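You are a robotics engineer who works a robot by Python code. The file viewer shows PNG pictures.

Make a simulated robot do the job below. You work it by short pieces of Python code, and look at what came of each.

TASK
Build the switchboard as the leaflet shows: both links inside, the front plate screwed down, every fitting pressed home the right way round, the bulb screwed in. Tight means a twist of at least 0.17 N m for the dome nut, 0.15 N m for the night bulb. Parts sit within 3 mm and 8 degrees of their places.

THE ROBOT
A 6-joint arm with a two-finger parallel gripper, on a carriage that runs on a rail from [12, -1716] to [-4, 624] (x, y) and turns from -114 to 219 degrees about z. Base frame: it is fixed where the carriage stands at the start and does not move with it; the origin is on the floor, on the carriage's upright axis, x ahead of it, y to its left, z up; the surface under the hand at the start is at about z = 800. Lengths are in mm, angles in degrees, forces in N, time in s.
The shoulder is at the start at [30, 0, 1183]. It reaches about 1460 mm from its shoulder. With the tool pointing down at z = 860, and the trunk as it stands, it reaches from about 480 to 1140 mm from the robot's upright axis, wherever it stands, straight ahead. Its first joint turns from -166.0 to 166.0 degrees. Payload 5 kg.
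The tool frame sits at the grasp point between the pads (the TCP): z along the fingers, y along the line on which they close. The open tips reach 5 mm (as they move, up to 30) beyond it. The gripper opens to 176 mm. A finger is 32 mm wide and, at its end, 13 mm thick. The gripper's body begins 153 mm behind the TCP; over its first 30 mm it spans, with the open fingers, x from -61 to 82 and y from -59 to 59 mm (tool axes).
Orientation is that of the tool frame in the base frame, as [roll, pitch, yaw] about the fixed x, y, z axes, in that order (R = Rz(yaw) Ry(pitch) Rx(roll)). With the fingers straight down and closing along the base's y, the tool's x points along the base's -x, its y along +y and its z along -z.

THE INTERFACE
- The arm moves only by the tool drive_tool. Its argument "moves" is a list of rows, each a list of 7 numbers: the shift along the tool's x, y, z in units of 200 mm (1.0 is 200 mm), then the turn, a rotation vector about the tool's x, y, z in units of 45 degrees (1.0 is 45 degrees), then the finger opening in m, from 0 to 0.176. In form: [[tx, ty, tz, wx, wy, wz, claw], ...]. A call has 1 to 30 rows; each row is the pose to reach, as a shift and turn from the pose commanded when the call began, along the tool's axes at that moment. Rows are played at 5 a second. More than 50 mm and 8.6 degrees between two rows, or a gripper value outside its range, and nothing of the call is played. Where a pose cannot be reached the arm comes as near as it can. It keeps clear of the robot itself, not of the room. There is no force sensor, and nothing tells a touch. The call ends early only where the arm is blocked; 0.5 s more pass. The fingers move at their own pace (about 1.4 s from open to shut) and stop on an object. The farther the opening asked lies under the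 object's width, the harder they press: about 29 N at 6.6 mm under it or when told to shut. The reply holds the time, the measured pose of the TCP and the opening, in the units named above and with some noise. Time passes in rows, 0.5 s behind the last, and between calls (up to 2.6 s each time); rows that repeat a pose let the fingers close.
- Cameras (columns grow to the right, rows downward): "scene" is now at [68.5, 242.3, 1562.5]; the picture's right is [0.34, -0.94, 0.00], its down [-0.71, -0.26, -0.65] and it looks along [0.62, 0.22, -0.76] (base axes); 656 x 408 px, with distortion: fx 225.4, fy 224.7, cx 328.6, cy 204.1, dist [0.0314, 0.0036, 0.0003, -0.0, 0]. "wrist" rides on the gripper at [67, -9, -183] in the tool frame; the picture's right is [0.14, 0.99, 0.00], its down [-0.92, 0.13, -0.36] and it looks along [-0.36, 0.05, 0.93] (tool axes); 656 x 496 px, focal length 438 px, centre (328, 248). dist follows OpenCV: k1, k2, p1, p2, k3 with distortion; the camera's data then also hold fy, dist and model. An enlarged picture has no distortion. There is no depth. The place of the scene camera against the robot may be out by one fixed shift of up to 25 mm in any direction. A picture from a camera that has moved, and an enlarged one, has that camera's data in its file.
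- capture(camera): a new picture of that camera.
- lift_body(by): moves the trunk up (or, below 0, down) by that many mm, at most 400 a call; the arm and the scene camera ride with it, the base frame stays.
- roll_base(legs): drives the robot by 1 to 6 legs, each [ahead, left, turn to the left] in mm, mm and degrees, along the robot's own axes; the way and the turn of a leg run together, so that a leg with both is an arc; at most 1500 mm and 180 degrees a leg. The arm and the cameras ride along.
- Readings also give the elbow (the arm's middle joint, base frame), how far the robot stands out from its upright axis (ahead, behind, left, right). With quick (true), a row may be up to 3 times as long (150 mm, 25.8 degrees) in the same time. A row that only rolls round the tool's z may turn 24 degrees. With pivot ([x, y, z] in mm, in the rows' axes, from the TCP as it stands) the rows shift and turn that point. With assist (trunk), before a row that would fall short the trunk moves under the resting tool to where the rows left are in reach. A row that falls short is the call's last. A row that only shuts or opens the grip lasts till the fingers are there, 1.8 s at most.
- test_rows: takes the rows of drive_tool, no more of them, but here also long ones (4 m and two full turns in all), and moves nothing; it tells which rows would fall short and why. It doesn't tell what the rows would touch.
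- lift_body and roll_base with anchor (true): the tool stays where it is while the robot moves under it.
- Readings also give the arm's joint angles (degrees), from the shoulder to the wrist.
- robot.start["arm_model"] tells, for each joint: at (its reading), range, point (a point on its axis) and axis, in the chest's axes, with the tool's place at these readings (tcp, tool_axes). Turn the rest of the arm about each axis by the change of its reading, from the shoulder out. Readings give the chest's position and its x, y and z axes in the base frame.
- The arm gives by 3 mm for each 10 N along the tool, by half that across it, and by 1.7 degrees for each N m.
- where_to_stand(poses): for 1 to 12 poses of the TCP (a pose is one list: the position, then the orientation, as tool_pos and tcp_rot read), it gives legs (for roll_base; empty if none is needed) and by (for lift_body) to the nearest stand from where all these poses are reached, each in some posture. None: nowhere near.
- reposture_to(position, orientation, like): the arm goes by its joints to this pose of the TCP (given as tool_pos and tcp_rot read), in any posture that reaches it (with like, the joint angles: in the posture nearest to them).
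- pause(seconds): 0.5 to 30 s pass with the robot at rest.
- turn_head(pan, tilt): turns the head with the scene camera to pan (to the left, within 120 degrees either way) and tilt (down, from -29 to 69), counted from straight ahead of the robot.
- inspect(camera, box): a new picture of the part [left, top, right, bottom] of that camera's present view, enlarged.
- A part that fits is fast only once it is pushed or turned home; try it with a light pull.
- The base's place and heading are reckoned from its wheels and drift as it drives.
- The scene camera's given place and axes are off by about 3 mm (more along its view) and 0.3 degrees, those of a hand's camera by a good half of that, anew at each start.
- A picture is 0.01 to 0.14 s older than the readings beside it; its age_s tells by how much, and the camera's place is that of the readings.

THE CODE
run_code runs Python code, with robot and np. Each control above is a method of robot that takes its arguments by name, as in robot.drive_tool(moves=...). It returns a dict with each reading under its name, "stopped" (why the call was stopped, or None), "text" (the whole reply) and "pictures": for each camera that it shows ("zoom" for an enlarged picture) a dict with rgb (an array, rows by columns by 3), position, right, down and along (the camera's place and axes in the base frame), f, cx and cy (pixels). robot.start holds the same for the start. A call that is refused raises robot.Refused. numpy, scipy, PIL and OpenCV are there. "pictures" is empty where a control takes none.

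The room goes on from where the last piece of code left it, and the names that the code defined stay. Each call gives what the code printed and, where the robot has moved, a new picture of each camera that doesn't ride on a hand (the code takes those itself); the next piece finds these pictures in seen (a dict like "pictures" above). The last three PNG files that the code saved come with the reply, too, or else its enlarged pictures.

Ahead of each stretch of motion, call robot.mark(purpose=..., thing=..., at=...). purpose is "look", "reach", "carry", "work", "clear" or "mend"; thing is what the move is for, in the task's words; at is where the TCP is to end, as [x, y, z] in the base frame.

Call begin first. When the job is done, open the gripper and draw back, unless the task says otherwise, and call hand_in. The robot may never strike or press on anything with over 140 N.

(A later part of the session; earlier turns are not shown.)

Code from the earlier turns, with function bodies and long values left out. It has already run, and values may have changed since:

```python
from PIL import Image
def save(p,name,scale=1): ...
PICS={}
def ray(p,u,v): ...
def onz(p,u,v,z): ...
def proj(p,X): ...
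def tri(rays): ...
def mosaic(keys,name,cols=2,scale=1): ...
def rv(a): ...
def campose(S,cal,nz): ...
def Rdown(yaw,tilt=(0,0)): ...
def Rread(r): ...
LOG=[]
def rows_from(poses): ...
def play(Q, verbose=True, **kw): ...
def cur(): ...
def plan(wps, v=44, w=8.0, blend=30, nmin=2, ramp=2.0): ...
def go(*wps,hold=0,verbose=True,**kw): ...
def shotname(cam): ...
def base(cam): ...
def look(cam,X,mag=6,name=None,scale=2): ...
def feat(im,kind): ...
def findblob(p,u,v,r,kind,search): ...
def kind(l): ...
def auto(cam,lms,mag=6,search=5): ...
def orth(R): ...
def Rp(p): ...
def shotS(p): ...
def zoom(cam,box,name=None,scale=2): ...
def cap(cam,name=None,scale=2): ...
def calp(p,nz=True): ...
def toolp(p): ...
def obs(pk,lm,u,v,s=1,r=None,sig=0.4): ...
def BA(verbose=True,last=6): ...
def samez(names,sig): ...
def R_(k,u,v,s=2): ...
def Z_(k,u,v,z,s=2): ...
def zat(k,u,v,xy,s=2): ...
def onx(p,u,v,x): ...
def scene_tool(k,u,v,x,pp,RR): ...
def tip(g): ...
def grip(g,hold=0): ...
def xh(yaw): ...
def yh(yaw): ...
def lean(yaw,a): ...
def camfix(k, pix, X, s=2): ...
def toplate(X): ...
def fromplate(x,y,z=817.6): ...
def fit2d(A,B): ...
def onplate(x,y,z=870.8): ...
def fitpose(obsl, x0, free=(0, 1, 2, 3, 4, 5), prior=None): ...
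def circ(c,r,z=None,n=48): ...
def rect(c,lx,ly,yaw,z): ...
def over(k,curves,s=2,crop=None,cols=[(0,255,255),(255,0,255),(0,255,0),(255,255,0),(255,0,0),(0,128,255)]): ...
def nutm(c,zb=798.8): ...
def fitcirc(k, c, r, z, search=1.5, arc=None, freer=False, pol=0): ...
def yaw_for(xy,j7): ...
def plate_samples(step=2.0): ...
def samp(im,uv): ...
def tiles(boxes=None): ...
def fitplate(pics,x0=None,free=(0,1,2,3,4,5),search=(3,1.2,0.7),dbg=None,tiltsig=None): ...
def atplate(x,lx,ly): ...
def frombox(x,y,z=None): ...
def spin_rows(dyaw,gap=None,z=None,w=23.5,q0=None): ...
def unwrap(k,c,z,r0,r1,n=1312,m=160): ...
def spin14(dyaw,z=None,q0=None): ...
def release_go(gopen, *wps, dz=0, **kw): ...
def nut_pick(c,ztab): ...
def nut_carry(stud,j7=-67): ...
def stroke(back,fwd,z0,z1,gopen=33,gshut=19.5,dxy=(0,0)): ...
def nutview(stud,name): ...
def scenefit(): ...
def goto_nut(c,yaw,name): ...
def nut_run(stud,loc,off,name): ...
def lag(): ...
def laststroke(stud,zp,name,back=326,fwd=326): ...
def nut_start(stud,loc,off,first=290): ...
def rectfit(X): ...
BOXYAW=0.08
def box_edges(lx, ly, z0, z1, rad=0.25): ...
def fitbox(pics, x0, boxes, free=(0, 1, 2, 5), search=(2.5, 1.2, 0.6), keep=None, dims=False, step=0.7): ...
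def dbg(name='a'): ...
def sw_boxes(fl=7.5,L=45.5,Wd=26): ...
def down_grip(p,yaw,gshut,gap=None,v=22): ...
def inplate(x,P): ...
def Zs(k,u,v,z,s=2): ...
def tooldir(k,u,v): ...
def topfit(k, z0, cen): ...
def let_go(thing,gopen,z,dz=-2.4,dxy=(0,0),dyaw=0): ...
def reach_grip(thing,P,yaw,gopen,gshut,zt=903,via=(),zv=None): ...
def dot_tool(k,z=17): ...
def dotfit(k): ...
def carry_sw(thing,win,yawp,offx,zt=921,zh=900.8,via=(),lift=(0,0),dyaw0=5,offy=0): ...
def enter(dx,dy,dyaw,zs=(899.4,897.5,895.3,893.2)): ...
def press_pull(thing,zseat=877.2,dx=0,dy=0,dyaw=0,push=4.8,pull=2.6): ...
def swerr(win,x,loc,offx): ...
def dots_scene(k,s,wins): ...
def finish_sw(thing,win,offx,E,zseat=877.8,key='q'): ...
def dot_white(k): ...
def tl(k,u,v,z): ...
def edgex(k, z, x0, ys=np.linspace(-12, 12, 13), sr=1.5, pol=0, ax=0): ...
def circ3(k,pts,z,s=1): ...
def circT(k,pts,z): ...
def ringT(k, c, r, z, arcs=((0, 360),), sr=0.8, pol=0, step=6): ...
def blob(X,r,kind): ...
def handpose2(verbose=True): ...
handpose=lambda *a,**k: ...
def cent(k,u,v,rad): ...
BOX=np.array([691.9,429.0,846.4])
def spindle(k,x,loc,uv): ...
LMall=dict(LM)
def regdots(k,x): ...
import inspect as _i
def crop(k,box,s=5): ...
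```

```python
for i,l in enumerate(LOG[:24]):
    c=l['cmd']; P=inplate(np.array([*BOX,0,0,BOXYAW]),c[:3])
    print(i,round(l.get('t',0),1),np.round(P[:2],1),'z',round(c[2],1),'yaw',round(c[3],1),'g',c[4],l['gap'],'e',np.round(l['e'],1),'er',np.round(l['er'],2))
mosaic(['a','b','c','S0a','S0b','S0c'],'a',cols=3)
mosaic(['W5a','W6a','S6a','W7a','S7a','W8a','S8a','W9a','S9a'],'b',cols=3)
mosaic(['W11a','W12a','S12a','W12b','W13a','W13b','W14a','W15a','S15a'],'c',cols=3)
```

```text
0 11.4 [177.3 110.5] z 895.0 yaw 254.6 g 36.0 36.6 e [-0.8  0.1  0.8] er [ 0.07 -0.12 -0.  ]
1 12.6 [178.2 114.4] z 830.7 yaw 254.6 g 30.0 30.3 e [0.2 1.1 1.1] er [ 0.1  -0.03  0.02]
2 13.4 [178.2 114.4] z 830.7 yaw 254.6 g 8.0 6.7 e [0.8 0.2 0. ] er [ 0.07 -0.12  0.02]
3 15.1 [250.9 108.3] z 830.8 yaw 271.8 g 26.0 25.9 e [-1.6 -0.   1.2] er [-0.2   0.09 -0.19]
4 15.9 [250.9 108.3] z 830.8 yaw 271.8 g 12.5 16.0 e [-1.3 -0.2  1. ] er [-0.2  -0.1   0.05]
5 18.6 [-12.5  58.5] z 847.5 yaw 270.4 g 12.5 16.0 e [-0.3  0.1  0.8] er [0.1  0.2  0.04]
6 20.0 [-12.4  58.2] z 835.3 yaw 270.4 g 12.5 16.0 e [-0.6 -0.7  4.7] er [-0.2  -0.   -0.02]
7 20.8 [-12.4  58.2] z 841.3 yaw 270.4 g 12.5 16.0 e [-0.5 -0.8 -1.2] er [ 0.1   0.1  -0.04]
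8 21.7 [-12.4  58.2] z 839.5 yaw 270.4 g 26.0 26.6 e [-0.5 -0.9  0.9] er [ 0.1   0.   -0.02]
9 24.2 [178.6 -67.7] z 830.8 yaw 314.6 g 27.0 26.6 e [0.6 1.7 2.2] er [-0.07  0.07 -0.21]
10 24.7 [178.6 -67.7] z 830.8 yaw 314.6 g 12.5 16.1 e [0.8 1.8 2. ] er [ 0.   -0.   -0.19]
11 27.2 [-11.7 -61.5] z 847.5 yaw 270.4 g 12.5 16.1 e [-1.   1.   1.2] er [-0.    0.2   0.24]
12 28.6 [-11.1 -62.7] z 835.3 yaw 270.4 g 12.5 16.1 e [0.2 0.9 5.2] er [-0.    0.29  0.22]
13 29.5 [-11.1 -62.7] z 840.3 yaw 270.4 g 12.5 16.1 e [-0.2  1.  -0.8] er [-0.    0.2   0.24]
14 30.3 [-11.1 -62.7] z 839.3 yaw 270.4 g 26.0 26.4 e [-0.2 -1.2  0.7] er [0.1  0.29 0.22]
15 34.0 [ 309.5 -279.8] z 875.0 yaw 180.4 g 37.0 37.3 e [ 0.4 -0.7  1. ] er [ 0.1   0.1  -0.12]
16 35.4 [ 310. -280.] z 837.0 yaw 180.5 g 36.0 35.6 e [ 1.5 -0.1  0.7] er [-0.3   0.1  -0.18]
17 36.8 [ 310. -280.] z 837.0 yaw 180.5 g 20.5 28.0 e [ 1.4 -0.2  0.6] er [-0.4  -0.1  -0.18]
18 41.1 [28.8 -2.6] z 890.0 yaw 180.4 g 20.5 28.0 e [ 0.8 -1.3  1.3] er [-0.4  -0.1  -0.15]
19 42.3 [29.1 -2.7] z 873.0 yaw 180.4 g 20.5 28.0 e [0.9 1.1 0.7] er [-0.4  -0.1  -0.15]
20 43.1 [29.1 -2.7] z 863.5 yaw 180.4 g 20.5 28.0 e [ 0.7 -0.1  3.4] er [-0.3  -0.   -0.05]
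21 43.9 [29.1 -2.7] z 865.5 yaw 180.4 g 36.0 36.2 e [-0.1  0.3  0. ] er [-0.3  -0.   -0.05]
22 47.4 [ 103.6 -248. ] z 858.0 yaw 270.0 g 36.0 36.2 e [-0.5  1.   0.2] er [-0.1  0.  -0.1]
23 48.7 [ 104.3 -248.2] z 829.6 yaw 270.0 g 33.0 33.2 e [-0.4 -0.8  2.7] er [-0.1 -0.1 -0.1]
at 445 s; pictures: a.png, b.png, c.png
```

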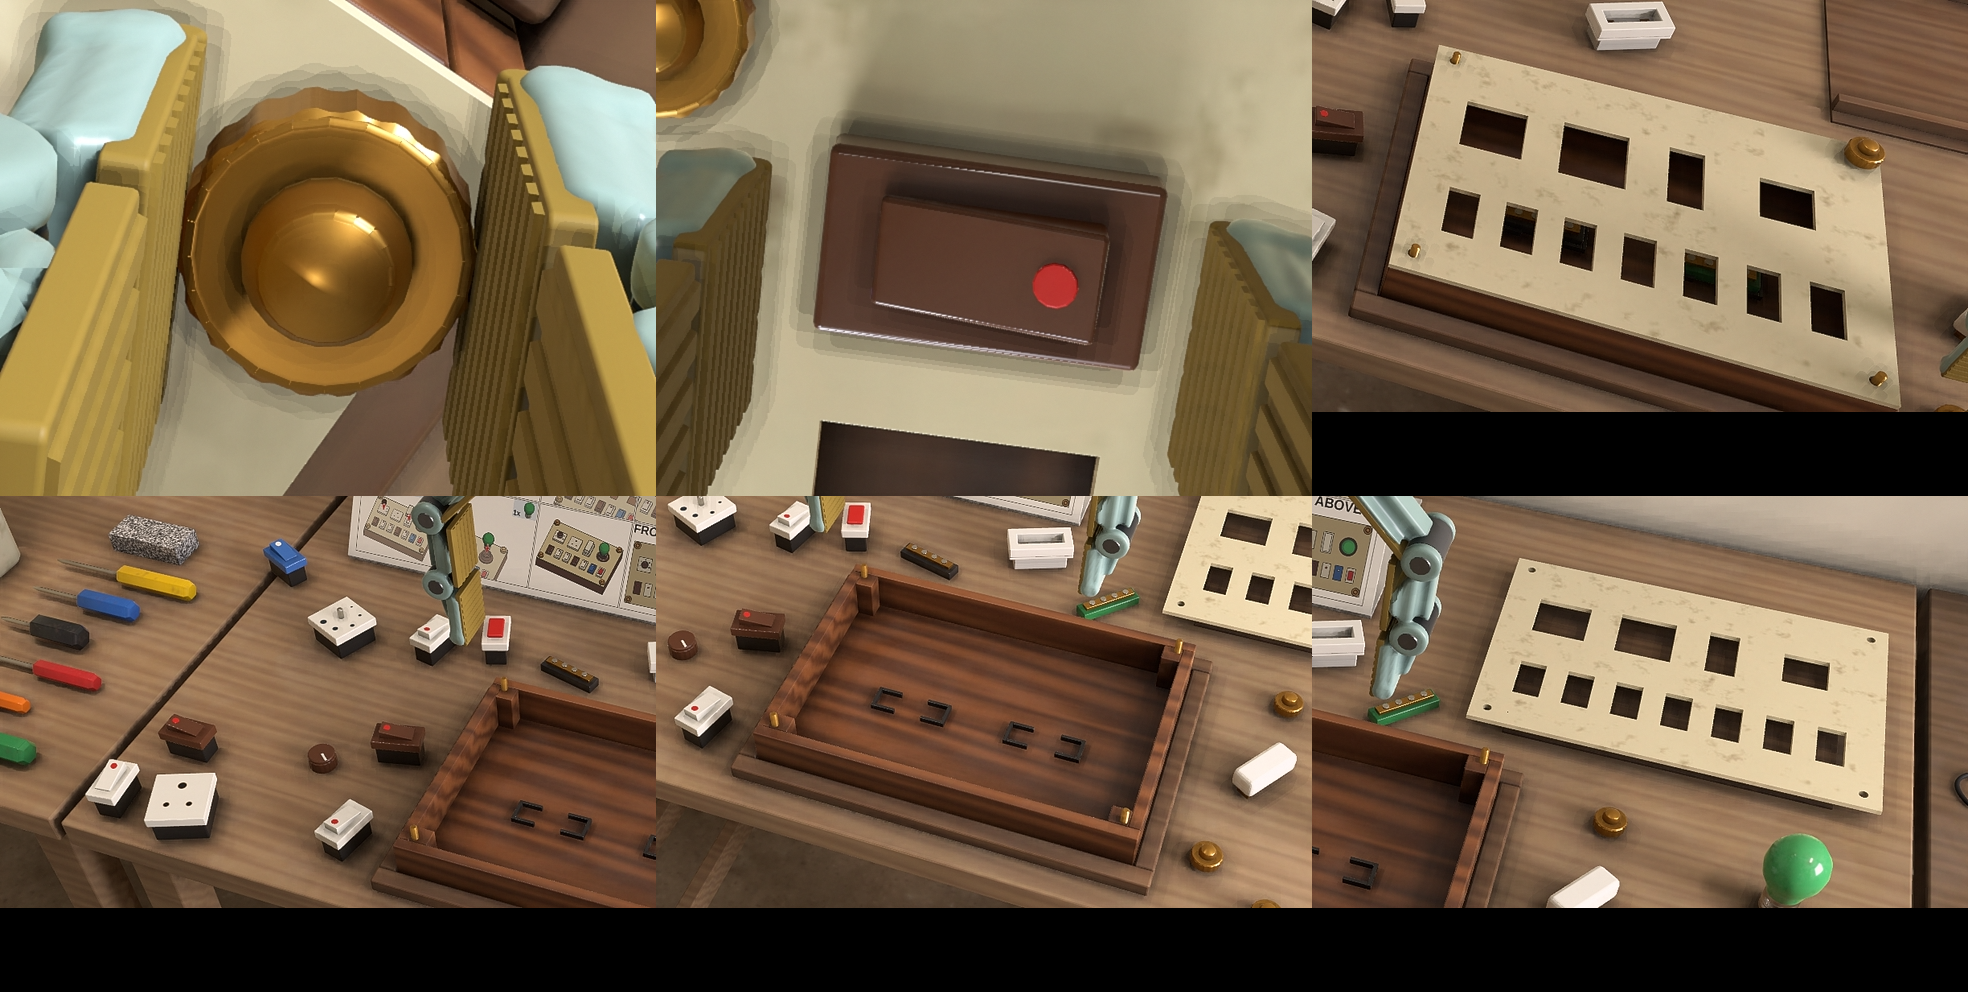

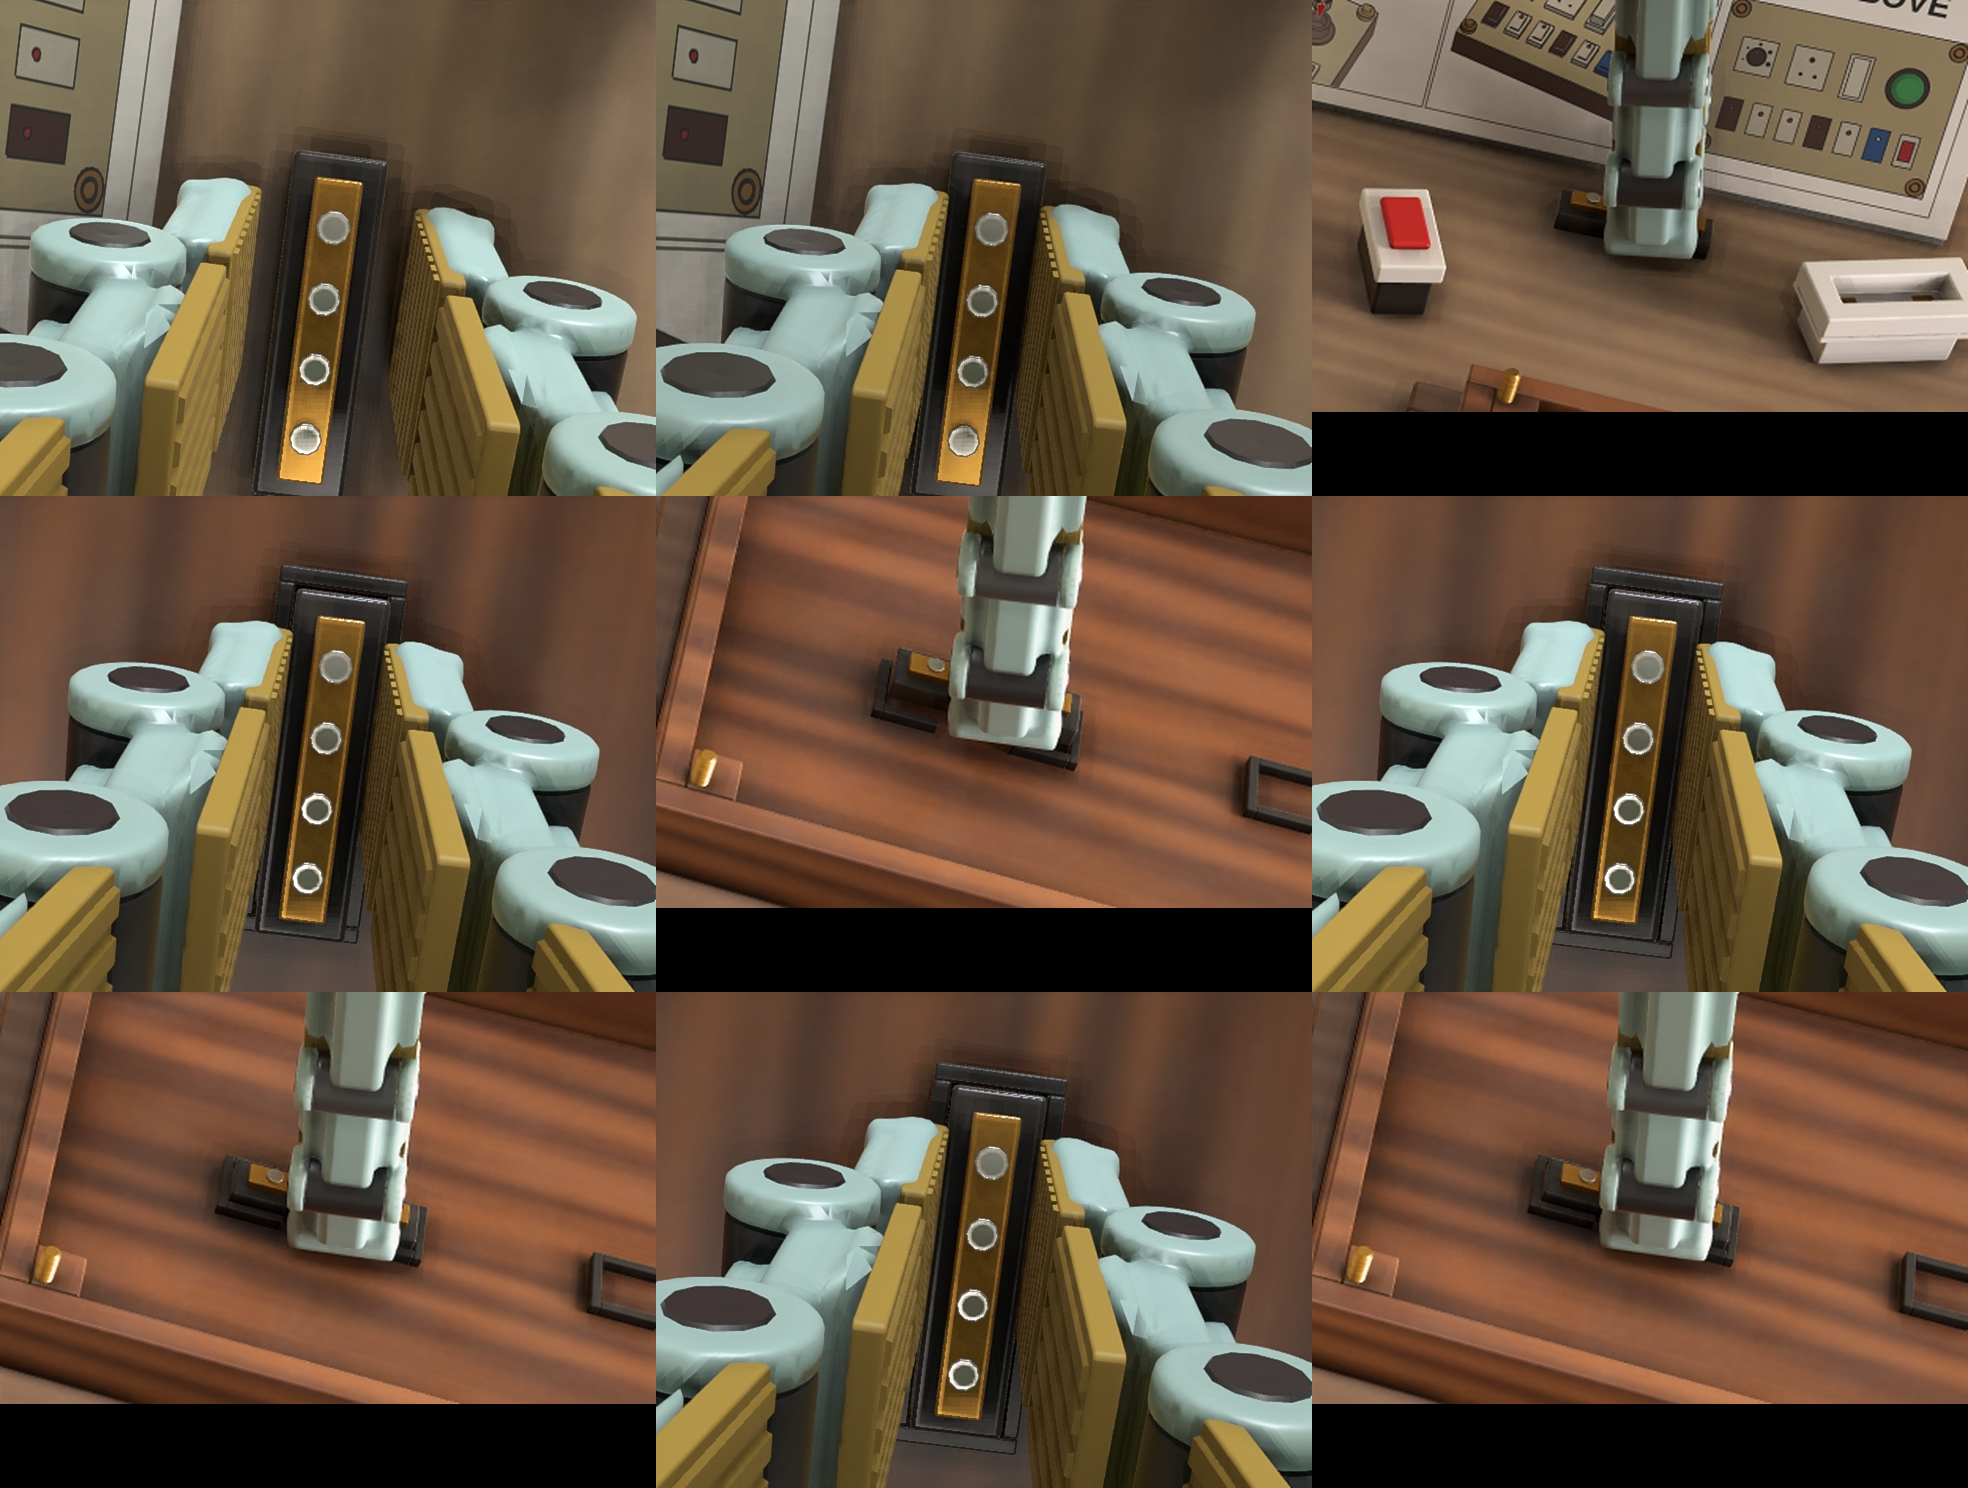

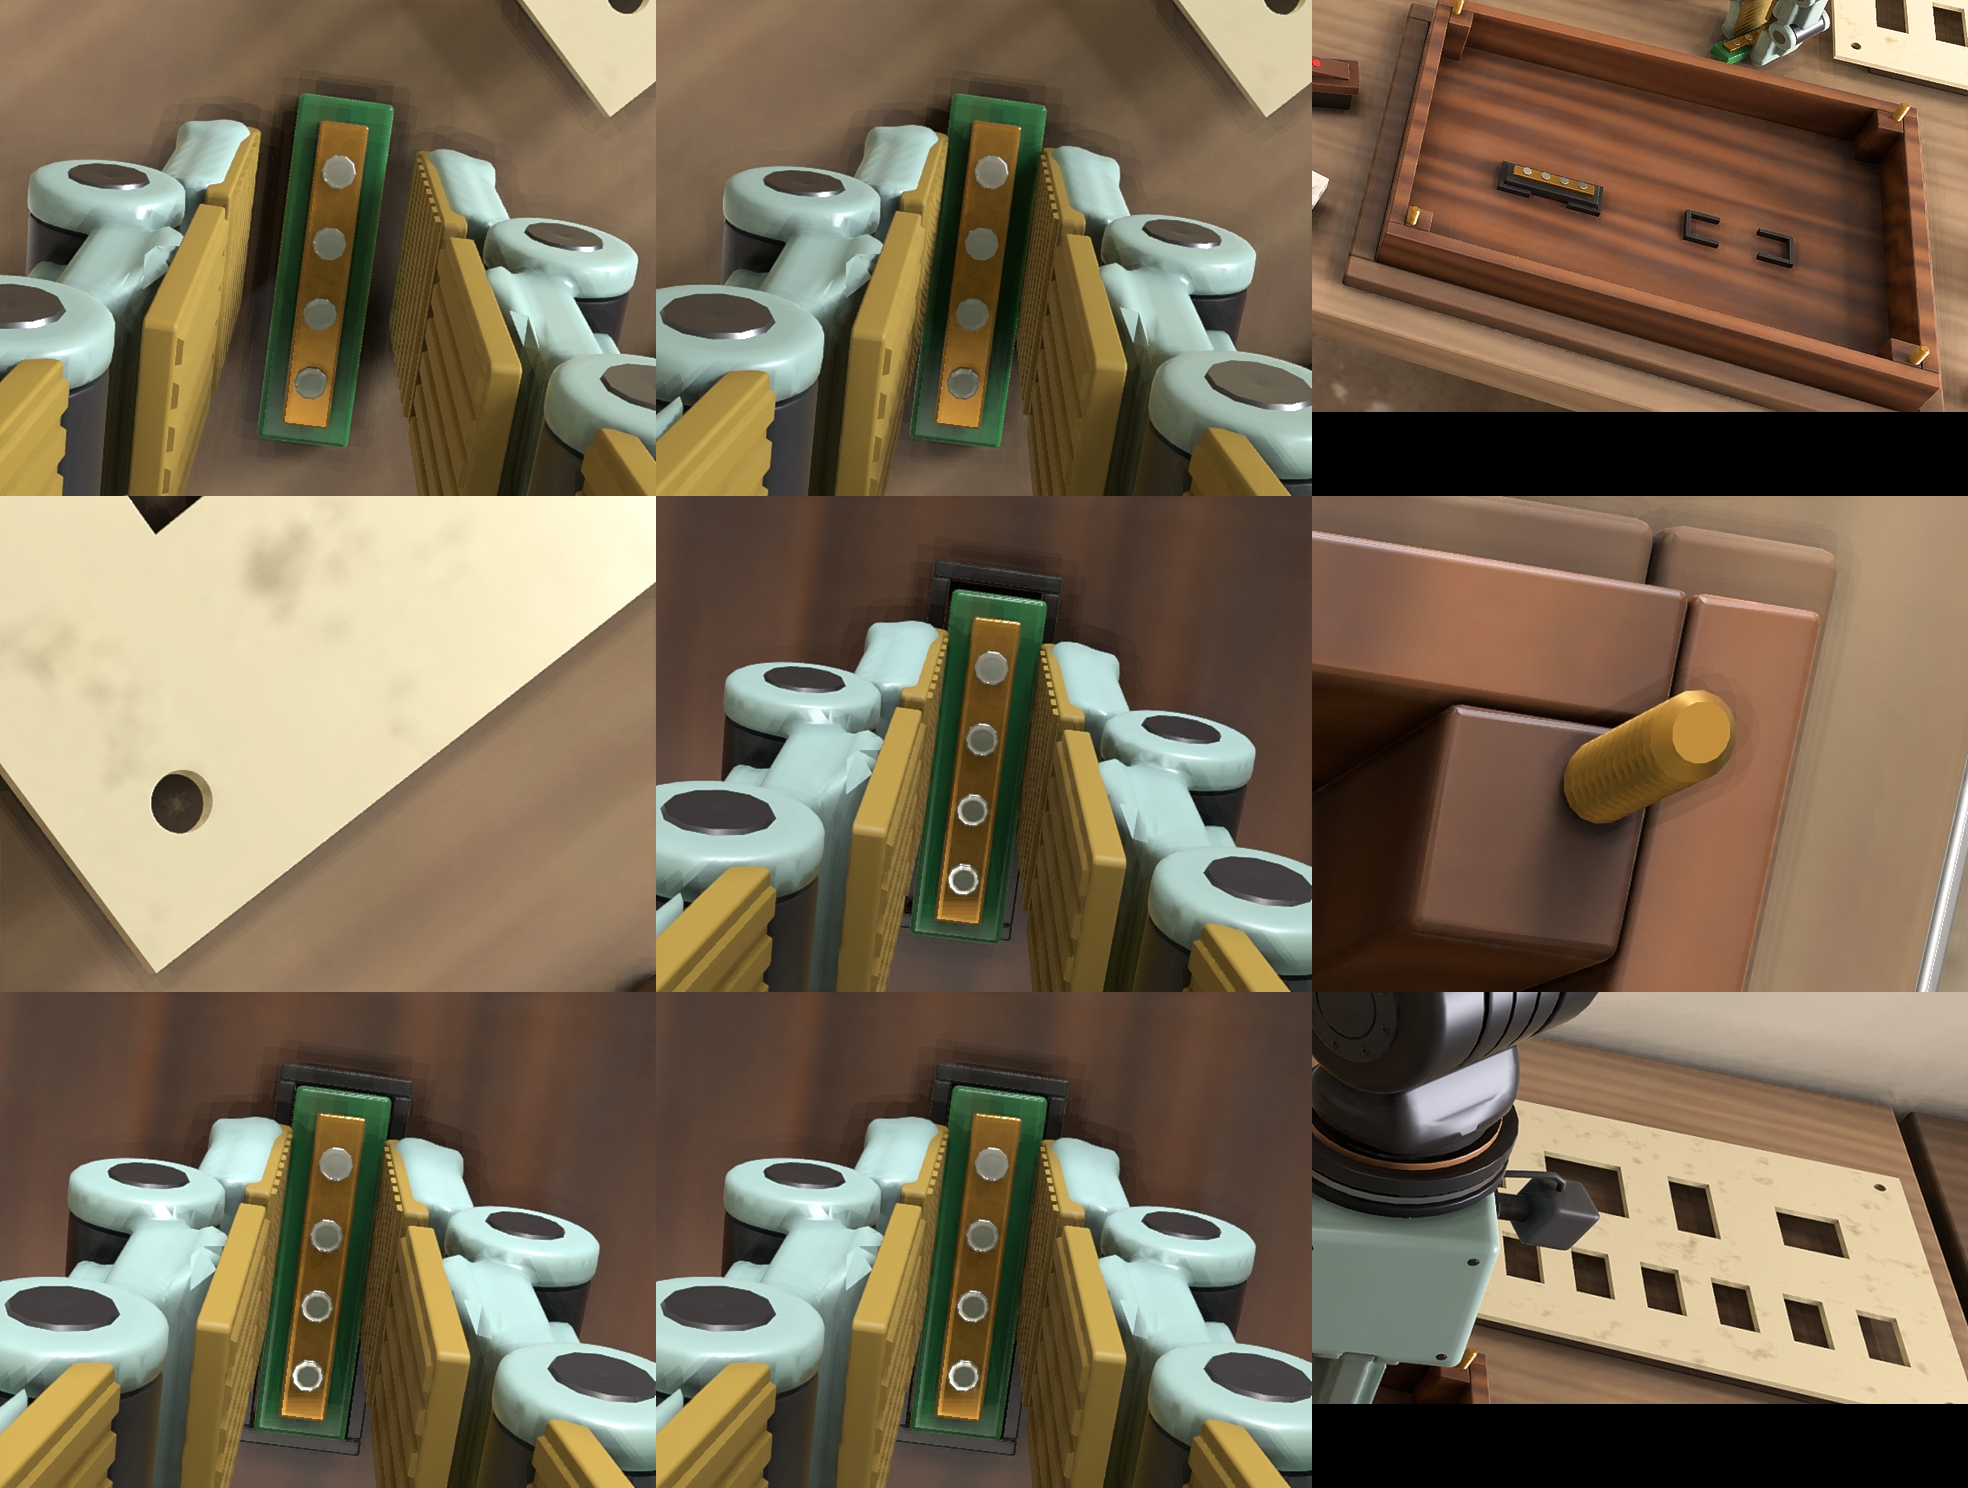

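```python
c=cur()
robot.mark(purpose='mend',thing='regulator knob',at=[float(c[0]),float(c[1]),887.6])
play([[c[0],c[1],z,c[3],c[4]] for z in (888.2,886.0,883.8,882.2,882.2)])
x1,l1=handpose2()
play([[c[0],c[1],z,c[3],c[4]] for z in (886.5,888.8,888.8,888.8)])
x2,l2=handpose2()
look('scene',frombox(35,108,868),12,'kny')
mosaic([crop(k,(220,150,360,300),4) for k in ['knxs','Sreg_now','kny']],'a',cols=3)
import os
for f in ('kny.png',):
    if os.path.exists(f): os.remove(f)
```

```text
t 446.4 cmd [726.62 537.68 882.2  310.1   22.  ] err [ 0.18 -1.08  5.4 ] rot [-0.01 -0.14  0.  ] gap 26.1 j7 -118.4 
plate as seen [692.12 429.7  842.09   0.     0.     0.06] 72 0.017 | TCP on plate [ 34.61 107.94  40.11] | marks ['s3', 's4'] [ 0.06 -0.15  0.4  -0.16]
t 447.3 cmd [726.62 537.68 888.8  310.1   22.  ] err [-0.22 -0.98  0.4 ] rot [-0.08 -0.06  0.1 ] gap 26.1 j7 -118.4 
plate as seen [692.05 429.72 846.79   0.     0.     0.01] 71 0.013 | TCP on plate [ 34.59 107.96  42.01] | marks ['s3', 's4'] [ 0.05 -0.14  0.39 -0.15]
at 447 s; pictures: scene, a.png
```

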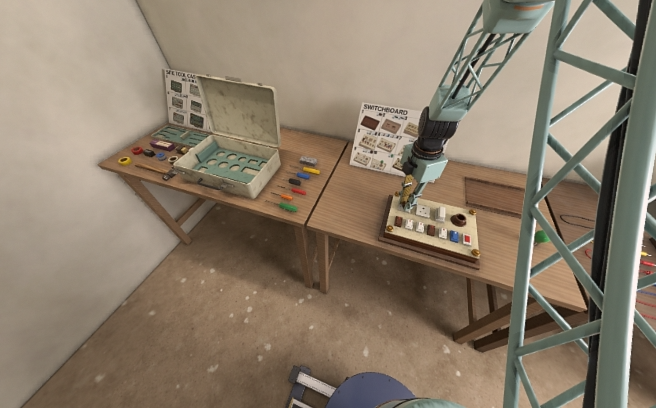

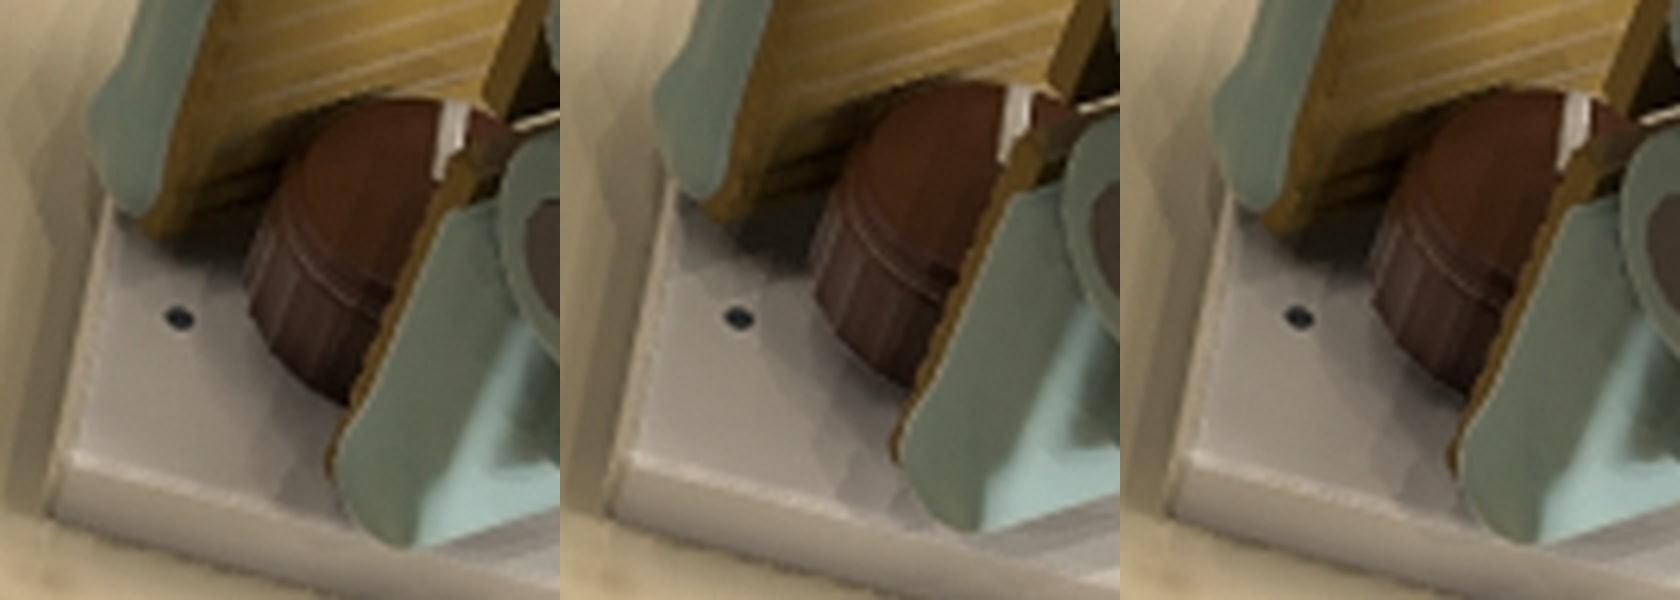

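```python
c=cur()
robot.mark(purpose='mend',thing='regulator knob',at=[float(c[0]),float(c[1]),887.9])
play([[c[0],c[1],z,c[3],c[4]] for z in (892,895.5,895.5,892.5,889,886,883.8,882.4)])
x1,l1=handpose2()
play([[c[0],c[1],z,c[3],c[4]] for z in (886.5,889.0,889.0,889.0)])
x2,l2=handpose2()
look('scene',frombox(35,108,868),12,'knz')
mosaic([crop(k,(220,150,360,300),4) for k in ['knxs','kny','knz']],'a',cols=3)
os.remove('knz.png')
```

```text
t 449.1 cmd [726.62 537.68 882.4  310.1   22.  ] err [-0.02 -0.28  5.4 ] rot [-0.08 -0.06  0.1 ] gap 26.1 j7 -118.4 
plate as seen [691.81 429.49 842.33   0.     0.     0.01] 72 0.016 | TCP on plate [ 34.83 108.18  40.07] | marks ['s3', 's4'] [ 0.06 -0.16  0.4  -0.17]
t 450.0 cmd [726.62 537.68 889.   310.1   22.  ] err [ 0.08 -0.48 -0.8 ] rot [-0.01 -0.14  0.1 ] gap 26.1 j7 -118.5 
plate as seen [691.74 429.62 848.62   0.     0.     0.04] 70 0.015 | TCP on plate [ 34.96 108.03  40.38] | marks ['s3', 's4'] [ 0.04 -0.12  0.38 -0.15]
at 450 s; pictures: scene, a.png
```

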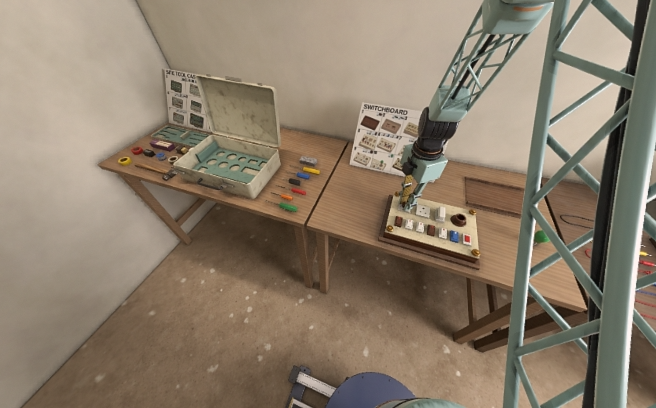

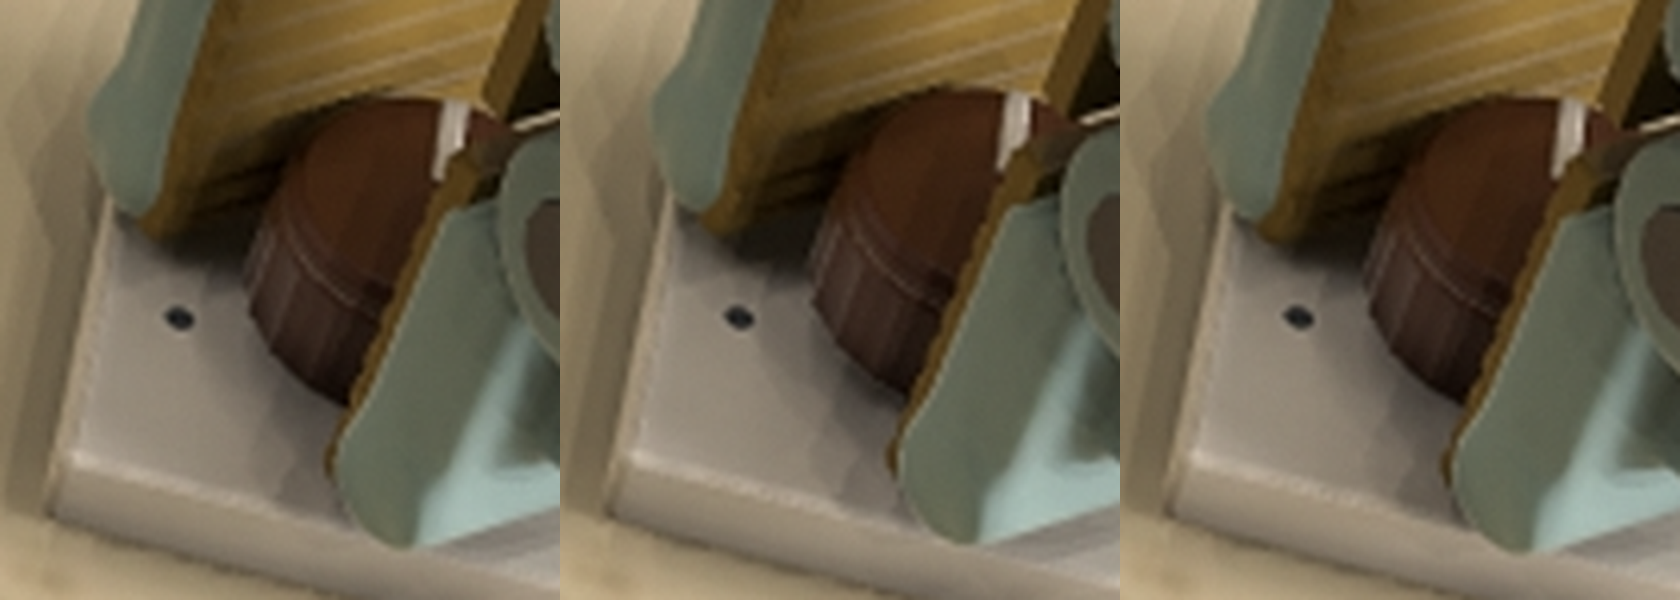

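```python
import linecache
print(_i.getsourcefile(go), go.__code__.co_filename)
ks=[k for k in linecache.cache if not k.endswith('.py') or 'piece' in k or 'cell' in k]
print(len(ks),ks[:5],ks[-3:])
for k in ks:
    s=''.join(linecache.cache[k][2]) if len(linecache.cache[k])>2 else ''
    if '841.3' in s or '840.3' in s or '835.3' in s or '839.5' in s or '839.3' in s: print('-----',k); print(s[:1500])
```

```text
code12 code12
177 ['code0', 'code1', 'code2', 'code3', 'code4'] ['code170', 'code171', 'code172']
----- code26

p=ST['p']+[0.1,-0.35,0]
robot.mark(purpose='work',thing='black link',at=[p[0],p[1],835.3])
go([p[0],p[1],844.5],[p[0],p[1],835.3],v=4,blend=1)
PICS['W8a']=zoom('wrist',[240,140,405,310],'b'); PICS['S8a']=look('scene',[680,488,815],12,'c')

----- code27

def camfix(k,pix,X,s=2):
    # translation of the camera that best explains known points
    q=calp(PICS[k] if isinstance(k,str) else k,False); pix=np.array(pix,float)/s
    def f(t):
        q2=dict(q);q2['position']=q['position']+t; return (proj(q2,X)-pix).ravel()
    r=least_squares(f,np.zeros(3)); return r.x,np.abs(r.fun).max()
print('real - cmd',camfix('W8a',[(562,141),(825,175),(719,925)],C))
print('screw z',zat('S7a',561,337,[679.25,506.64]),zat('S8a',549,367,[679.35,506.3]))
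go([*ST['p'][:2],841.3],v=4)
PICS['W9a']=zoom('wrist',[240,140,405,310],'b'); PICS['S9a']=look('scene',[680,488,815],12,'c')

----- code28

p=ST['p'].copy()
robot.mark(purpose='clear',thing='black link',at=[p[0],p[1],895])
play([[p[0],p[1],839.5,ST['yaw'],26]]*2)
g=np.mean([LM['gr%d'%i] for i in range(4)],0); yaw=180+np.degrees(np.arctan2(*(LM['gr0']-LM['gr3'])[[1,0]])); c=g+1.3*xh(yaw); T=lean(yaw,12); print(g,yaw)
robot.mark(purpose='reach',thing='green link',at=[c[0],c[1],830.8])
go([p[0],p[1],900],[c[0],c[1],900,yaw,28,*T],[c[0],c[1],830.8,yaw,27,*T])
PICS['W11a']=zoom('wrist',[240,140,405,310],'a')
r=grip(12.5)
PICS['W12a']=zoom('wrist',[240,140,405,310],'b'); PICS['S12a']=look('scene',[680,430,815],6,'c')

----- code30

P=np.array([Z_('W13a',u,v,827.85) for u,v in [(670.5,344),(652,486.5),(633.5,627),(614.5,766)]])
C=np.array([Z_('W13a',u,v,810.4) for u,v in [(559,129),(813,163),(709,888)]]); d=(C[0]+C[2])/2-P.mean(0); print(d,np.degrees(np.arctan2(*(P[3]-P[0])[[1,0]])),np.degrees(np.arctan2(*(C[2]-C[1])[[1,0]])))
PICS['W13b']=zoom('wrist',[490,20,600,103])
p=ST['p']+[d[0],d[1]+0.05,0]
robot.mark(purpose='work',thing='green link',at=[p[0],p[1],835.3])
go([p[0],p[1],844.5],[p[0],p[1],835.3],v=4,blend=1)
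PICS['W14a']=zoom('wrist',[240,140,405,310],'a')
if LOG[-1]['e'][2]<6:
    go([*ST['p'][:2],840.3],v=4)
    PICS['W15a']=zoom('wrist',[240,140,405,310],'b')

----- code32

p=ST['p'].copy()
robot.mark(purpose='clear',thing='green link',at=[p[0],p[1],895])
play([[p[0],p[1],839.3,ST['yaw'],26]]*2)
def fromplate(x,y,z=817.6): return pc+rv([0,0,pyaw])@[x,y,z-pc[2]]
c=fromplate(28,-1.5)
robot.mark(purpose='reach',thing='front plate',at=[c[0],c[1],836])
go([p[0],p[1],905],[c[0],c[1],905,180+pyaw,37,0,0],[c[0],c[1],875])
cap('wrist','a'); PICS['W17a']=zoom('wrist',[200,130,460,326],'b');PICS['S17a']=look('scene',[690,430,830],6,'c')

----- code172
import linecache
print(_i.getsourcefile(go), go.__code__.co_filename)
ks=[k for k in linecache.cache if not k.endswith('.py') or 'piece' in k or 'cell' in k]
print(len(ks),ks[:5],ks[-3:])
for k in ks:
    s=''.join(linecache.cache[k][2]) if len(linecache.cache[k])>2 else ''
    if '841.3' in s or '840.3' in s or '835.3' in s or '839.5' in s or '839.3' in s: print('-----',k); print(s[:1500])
at 450 s; pictures: none, as the robot has not moved
```

```python
c=cur()
play([[c[0],c[1],z,c[3],c[4]] for z in (888.2,888.2)])
x2,l2=handpose2()
print({k:(v[0],v[1],v[2]) for k,v in LMall.items()})
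```

```text
t 450.5 cmd [726.62 537.68 888.2  310.1   22.  ] err [ 0.08 -0.38 -0.1 ] rot [-0.08 -0.06  0.1 ] gap 26.1 j7 -118.3 
plate as seen [691.78 429.66 847.81   0.     0.     0.06] 66 0.009 | TCP on plate [ 34.95 107.98  40.39] | marks ['s3', 's4'] [ 0.05 -0.14  0.39 -0.16]
{'s6': (array([-40.65, -80.  ,  16.2 ]), 'w', 2.95), 's5': (array([-41.09, -39.98,  16.2 ]), 'r', 2.95), 's4': (array([-41.1 ,  -0.05,  16.2 ]), 'r', 2.95), 's3': (array([-41. ,  39.9,  16.2]), 'r', 2.95), 's2': (array([-41.1,  80. ,  16.2]), 'r', 2.95), 's1': (array([-40.8, 120. ,  16.2]), 'r', 2.95)}
at 451 s; pictures: scene, 1593_zoom.png, 1594_zoom.png, 1595_zoom.png
```

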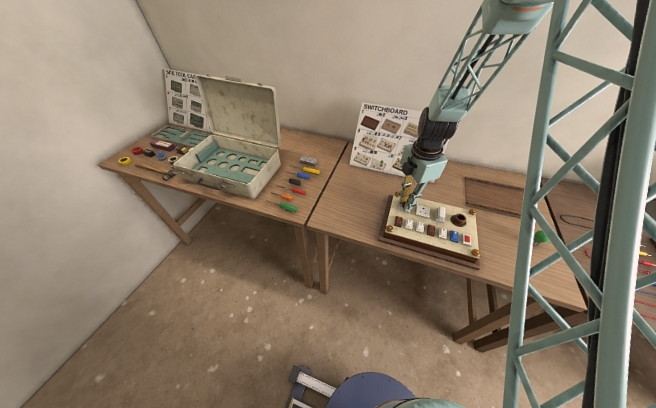

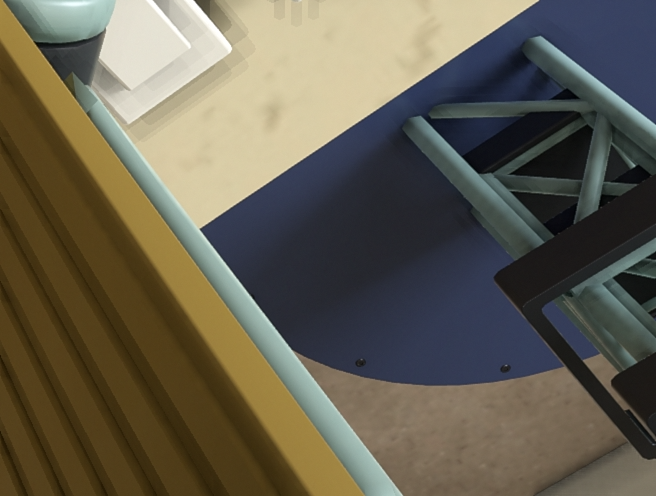

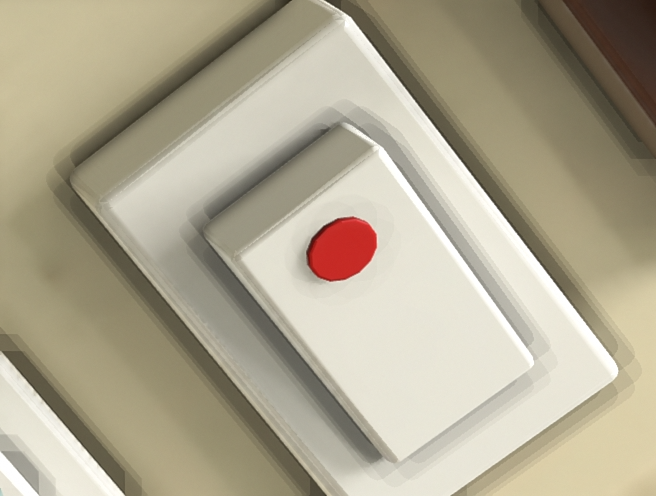

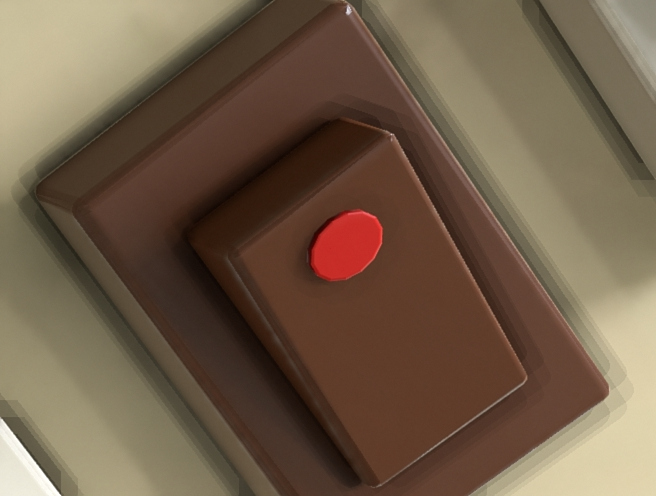

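```python
c=cur(); P=frombox(-50,115.5); LM=dict(LMall)
robot.mark(purpose='clear',thing='regulator knob',at=[float(c[0]),float(c[1]),904.])
q=c.copy(); q[2]=887.3; q2=q.copy(); q2[4]=36
play([q,q2])
robot.mark(purpose='mend',thing='brown switch 1',at=[float(P[0]),float(P[1]),880.])
go([c[0],c[1],912,c[3],38],[P[0],P[1],912,270.1,53],[P[0],P[1],880,270.1,53],blend=14,v=36,ramp=2.5)
x,l=handpose2()
zoom('wrist',[200,120,450,310],'a'); look('scene',frombox(-50,120,860),12,'b'); PICS['t1a']=PICS['b']
```

```text
t 451.2 cmd [726.62 537.68 887.3  310.1   36.  ] err [ 0.28 -0.28  1.  ] rot [-0.22 -0.05 -0.1 ] gap 36.5 j7 -118.1 
t 453.5 cmd [641.74 544.43 880.   270.1   53.  ] err [0.56 0.37 0.6 ] rot [ 0.  -0.2 -0. ] gap 52.2 j7 -76.7 
plate as seen [691.74 429.37 846.46   0.     0.    -0.  ] 73 0.01 | TCP on plate [-50.01 115.06  33.54] | marks ['s3', 's2', 's1'] [ 0.01 -0.02  0.02 -0.01 -0.08  0.  ]
at 453 s; pictures: scene, a.png, b.png
```

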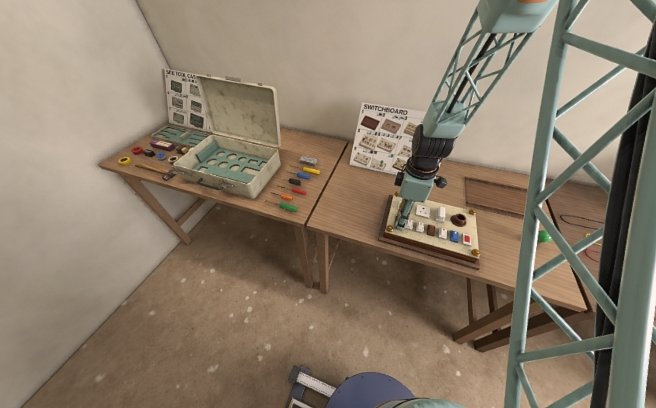

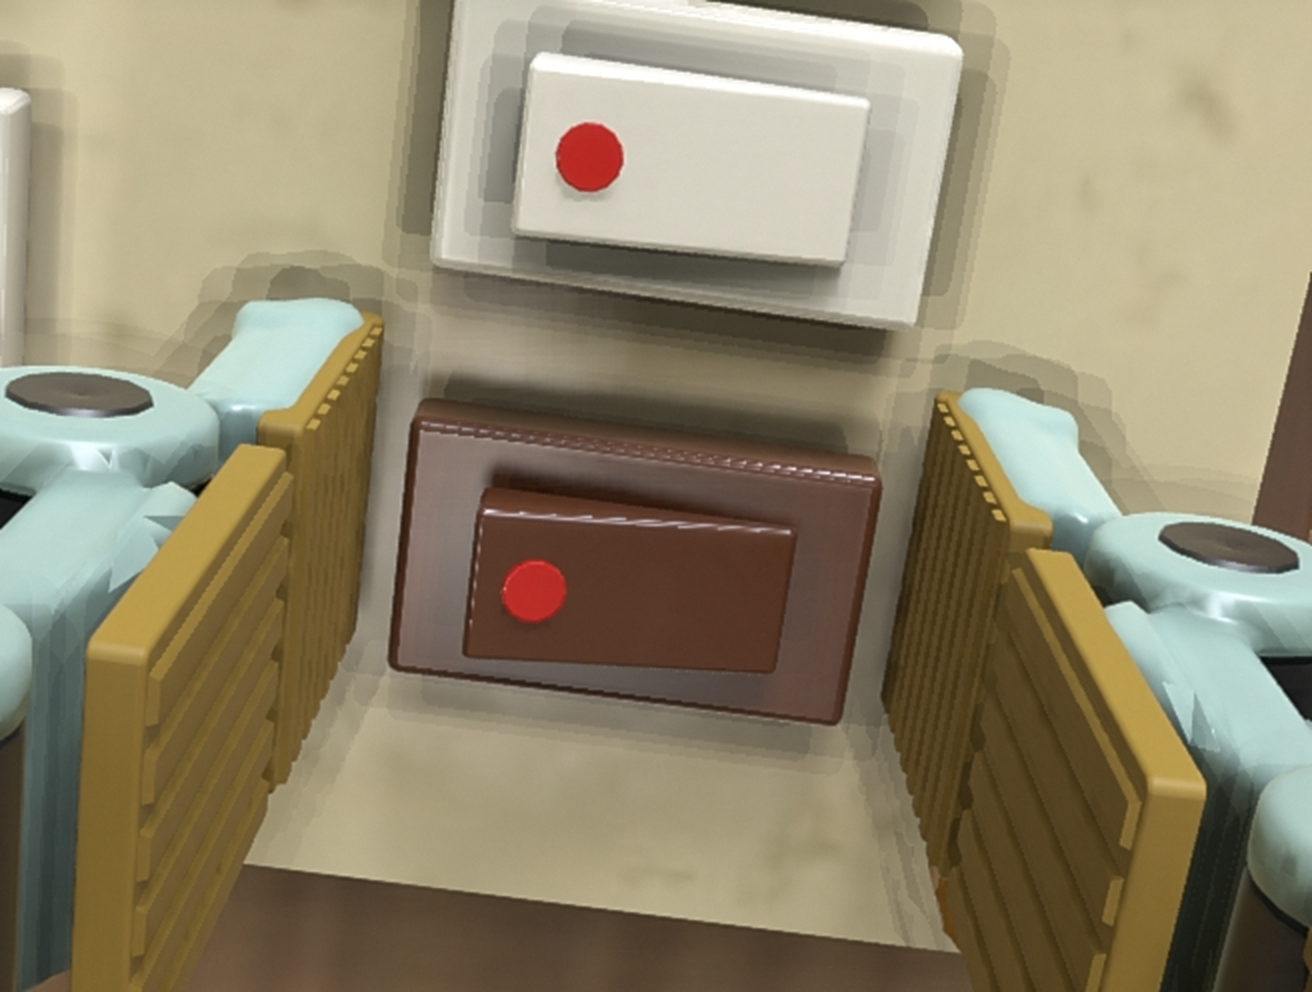

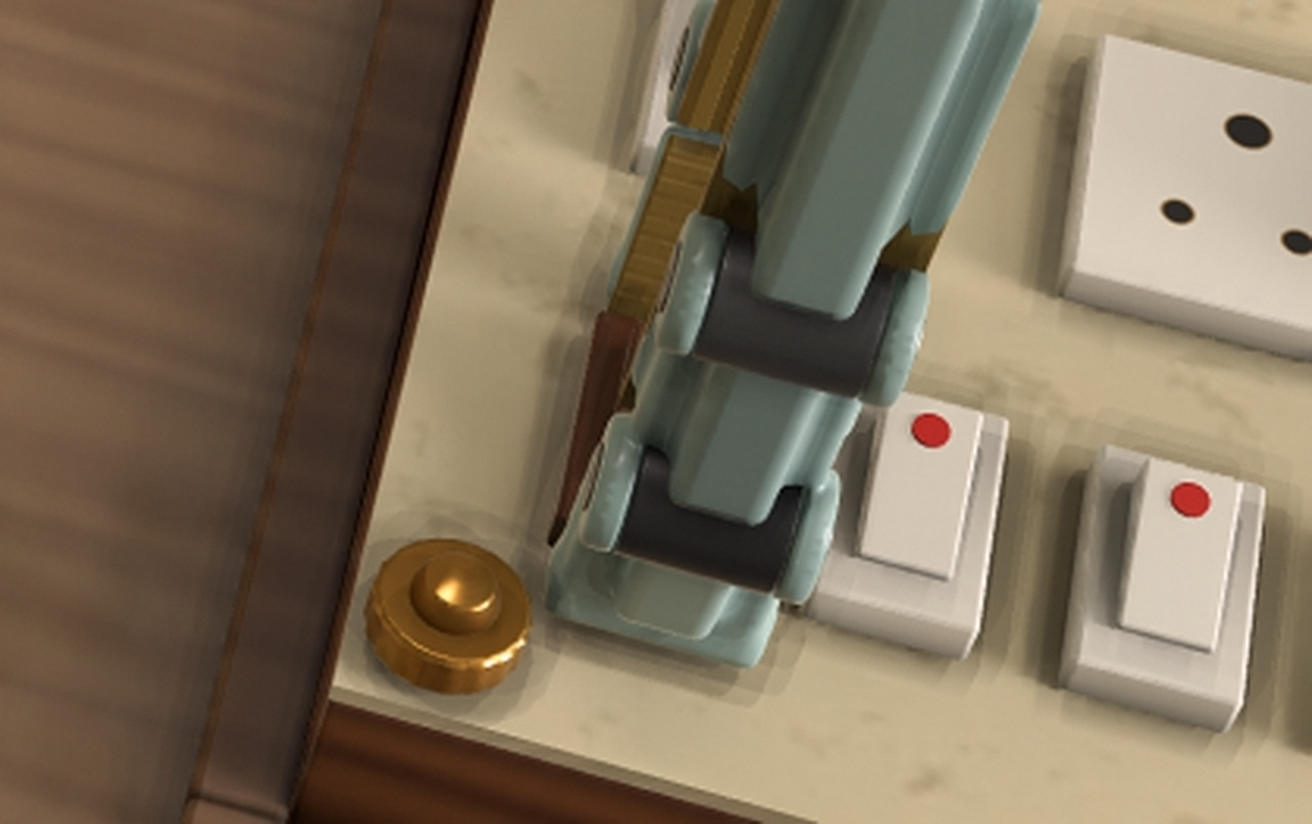

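```python
def try_pull(g,dx=0,dy=0,dyaw=0,pull=1.4):
    c=cur(); c[0]+=dx;c[1]+=dy;c[3]+=dyaw; Q=[]
    if abs(dx)+abs(dy)+abs(dyaw)>0: Q.append(c.copy())
    c[4]=g; Q.append(c.copy()); c[2]+=pull; Q+= [c.copy(),c.copy()]
    play(Q); return handpose2()
LM={k:v for k,v in LMall.items() if k!='s1'}
x0,l0=handpose2()
x1,l1=try_pull(41,dyaw=0)
print('rise',l1[2]-l0[2])
PICS['t1b']=look('scene',frombox(-50,120,860),12,'b')
```

```text
plate as seen [691.75 429.35 846.5    0.     0.    -0.  ] 73 0.01 | TCP on plate [-50.02 115.08  33.5 ] | marks ['s3', 's2'] [-0.    0.    0.01  0.  ]
t 454.4 cmd [641.74 544.43 881.4  270.1   41.  ] err [ 0.96  0.07 -0.6 ] rot [ 0.  -0.1 -0. ] gap 44.8 j7 -76.8 
plate as seen [691.61 429.42 848.4    0.     0.    -0.  ] 70 0.014 | TCP on plate [-49.87 115.01  33.  ] | marks ['s3', 's2'] [-0.02 -0.01  0.   -0.  ]
rise -0.5003678104671963
at 454 s; pictures: scene, b.png
```

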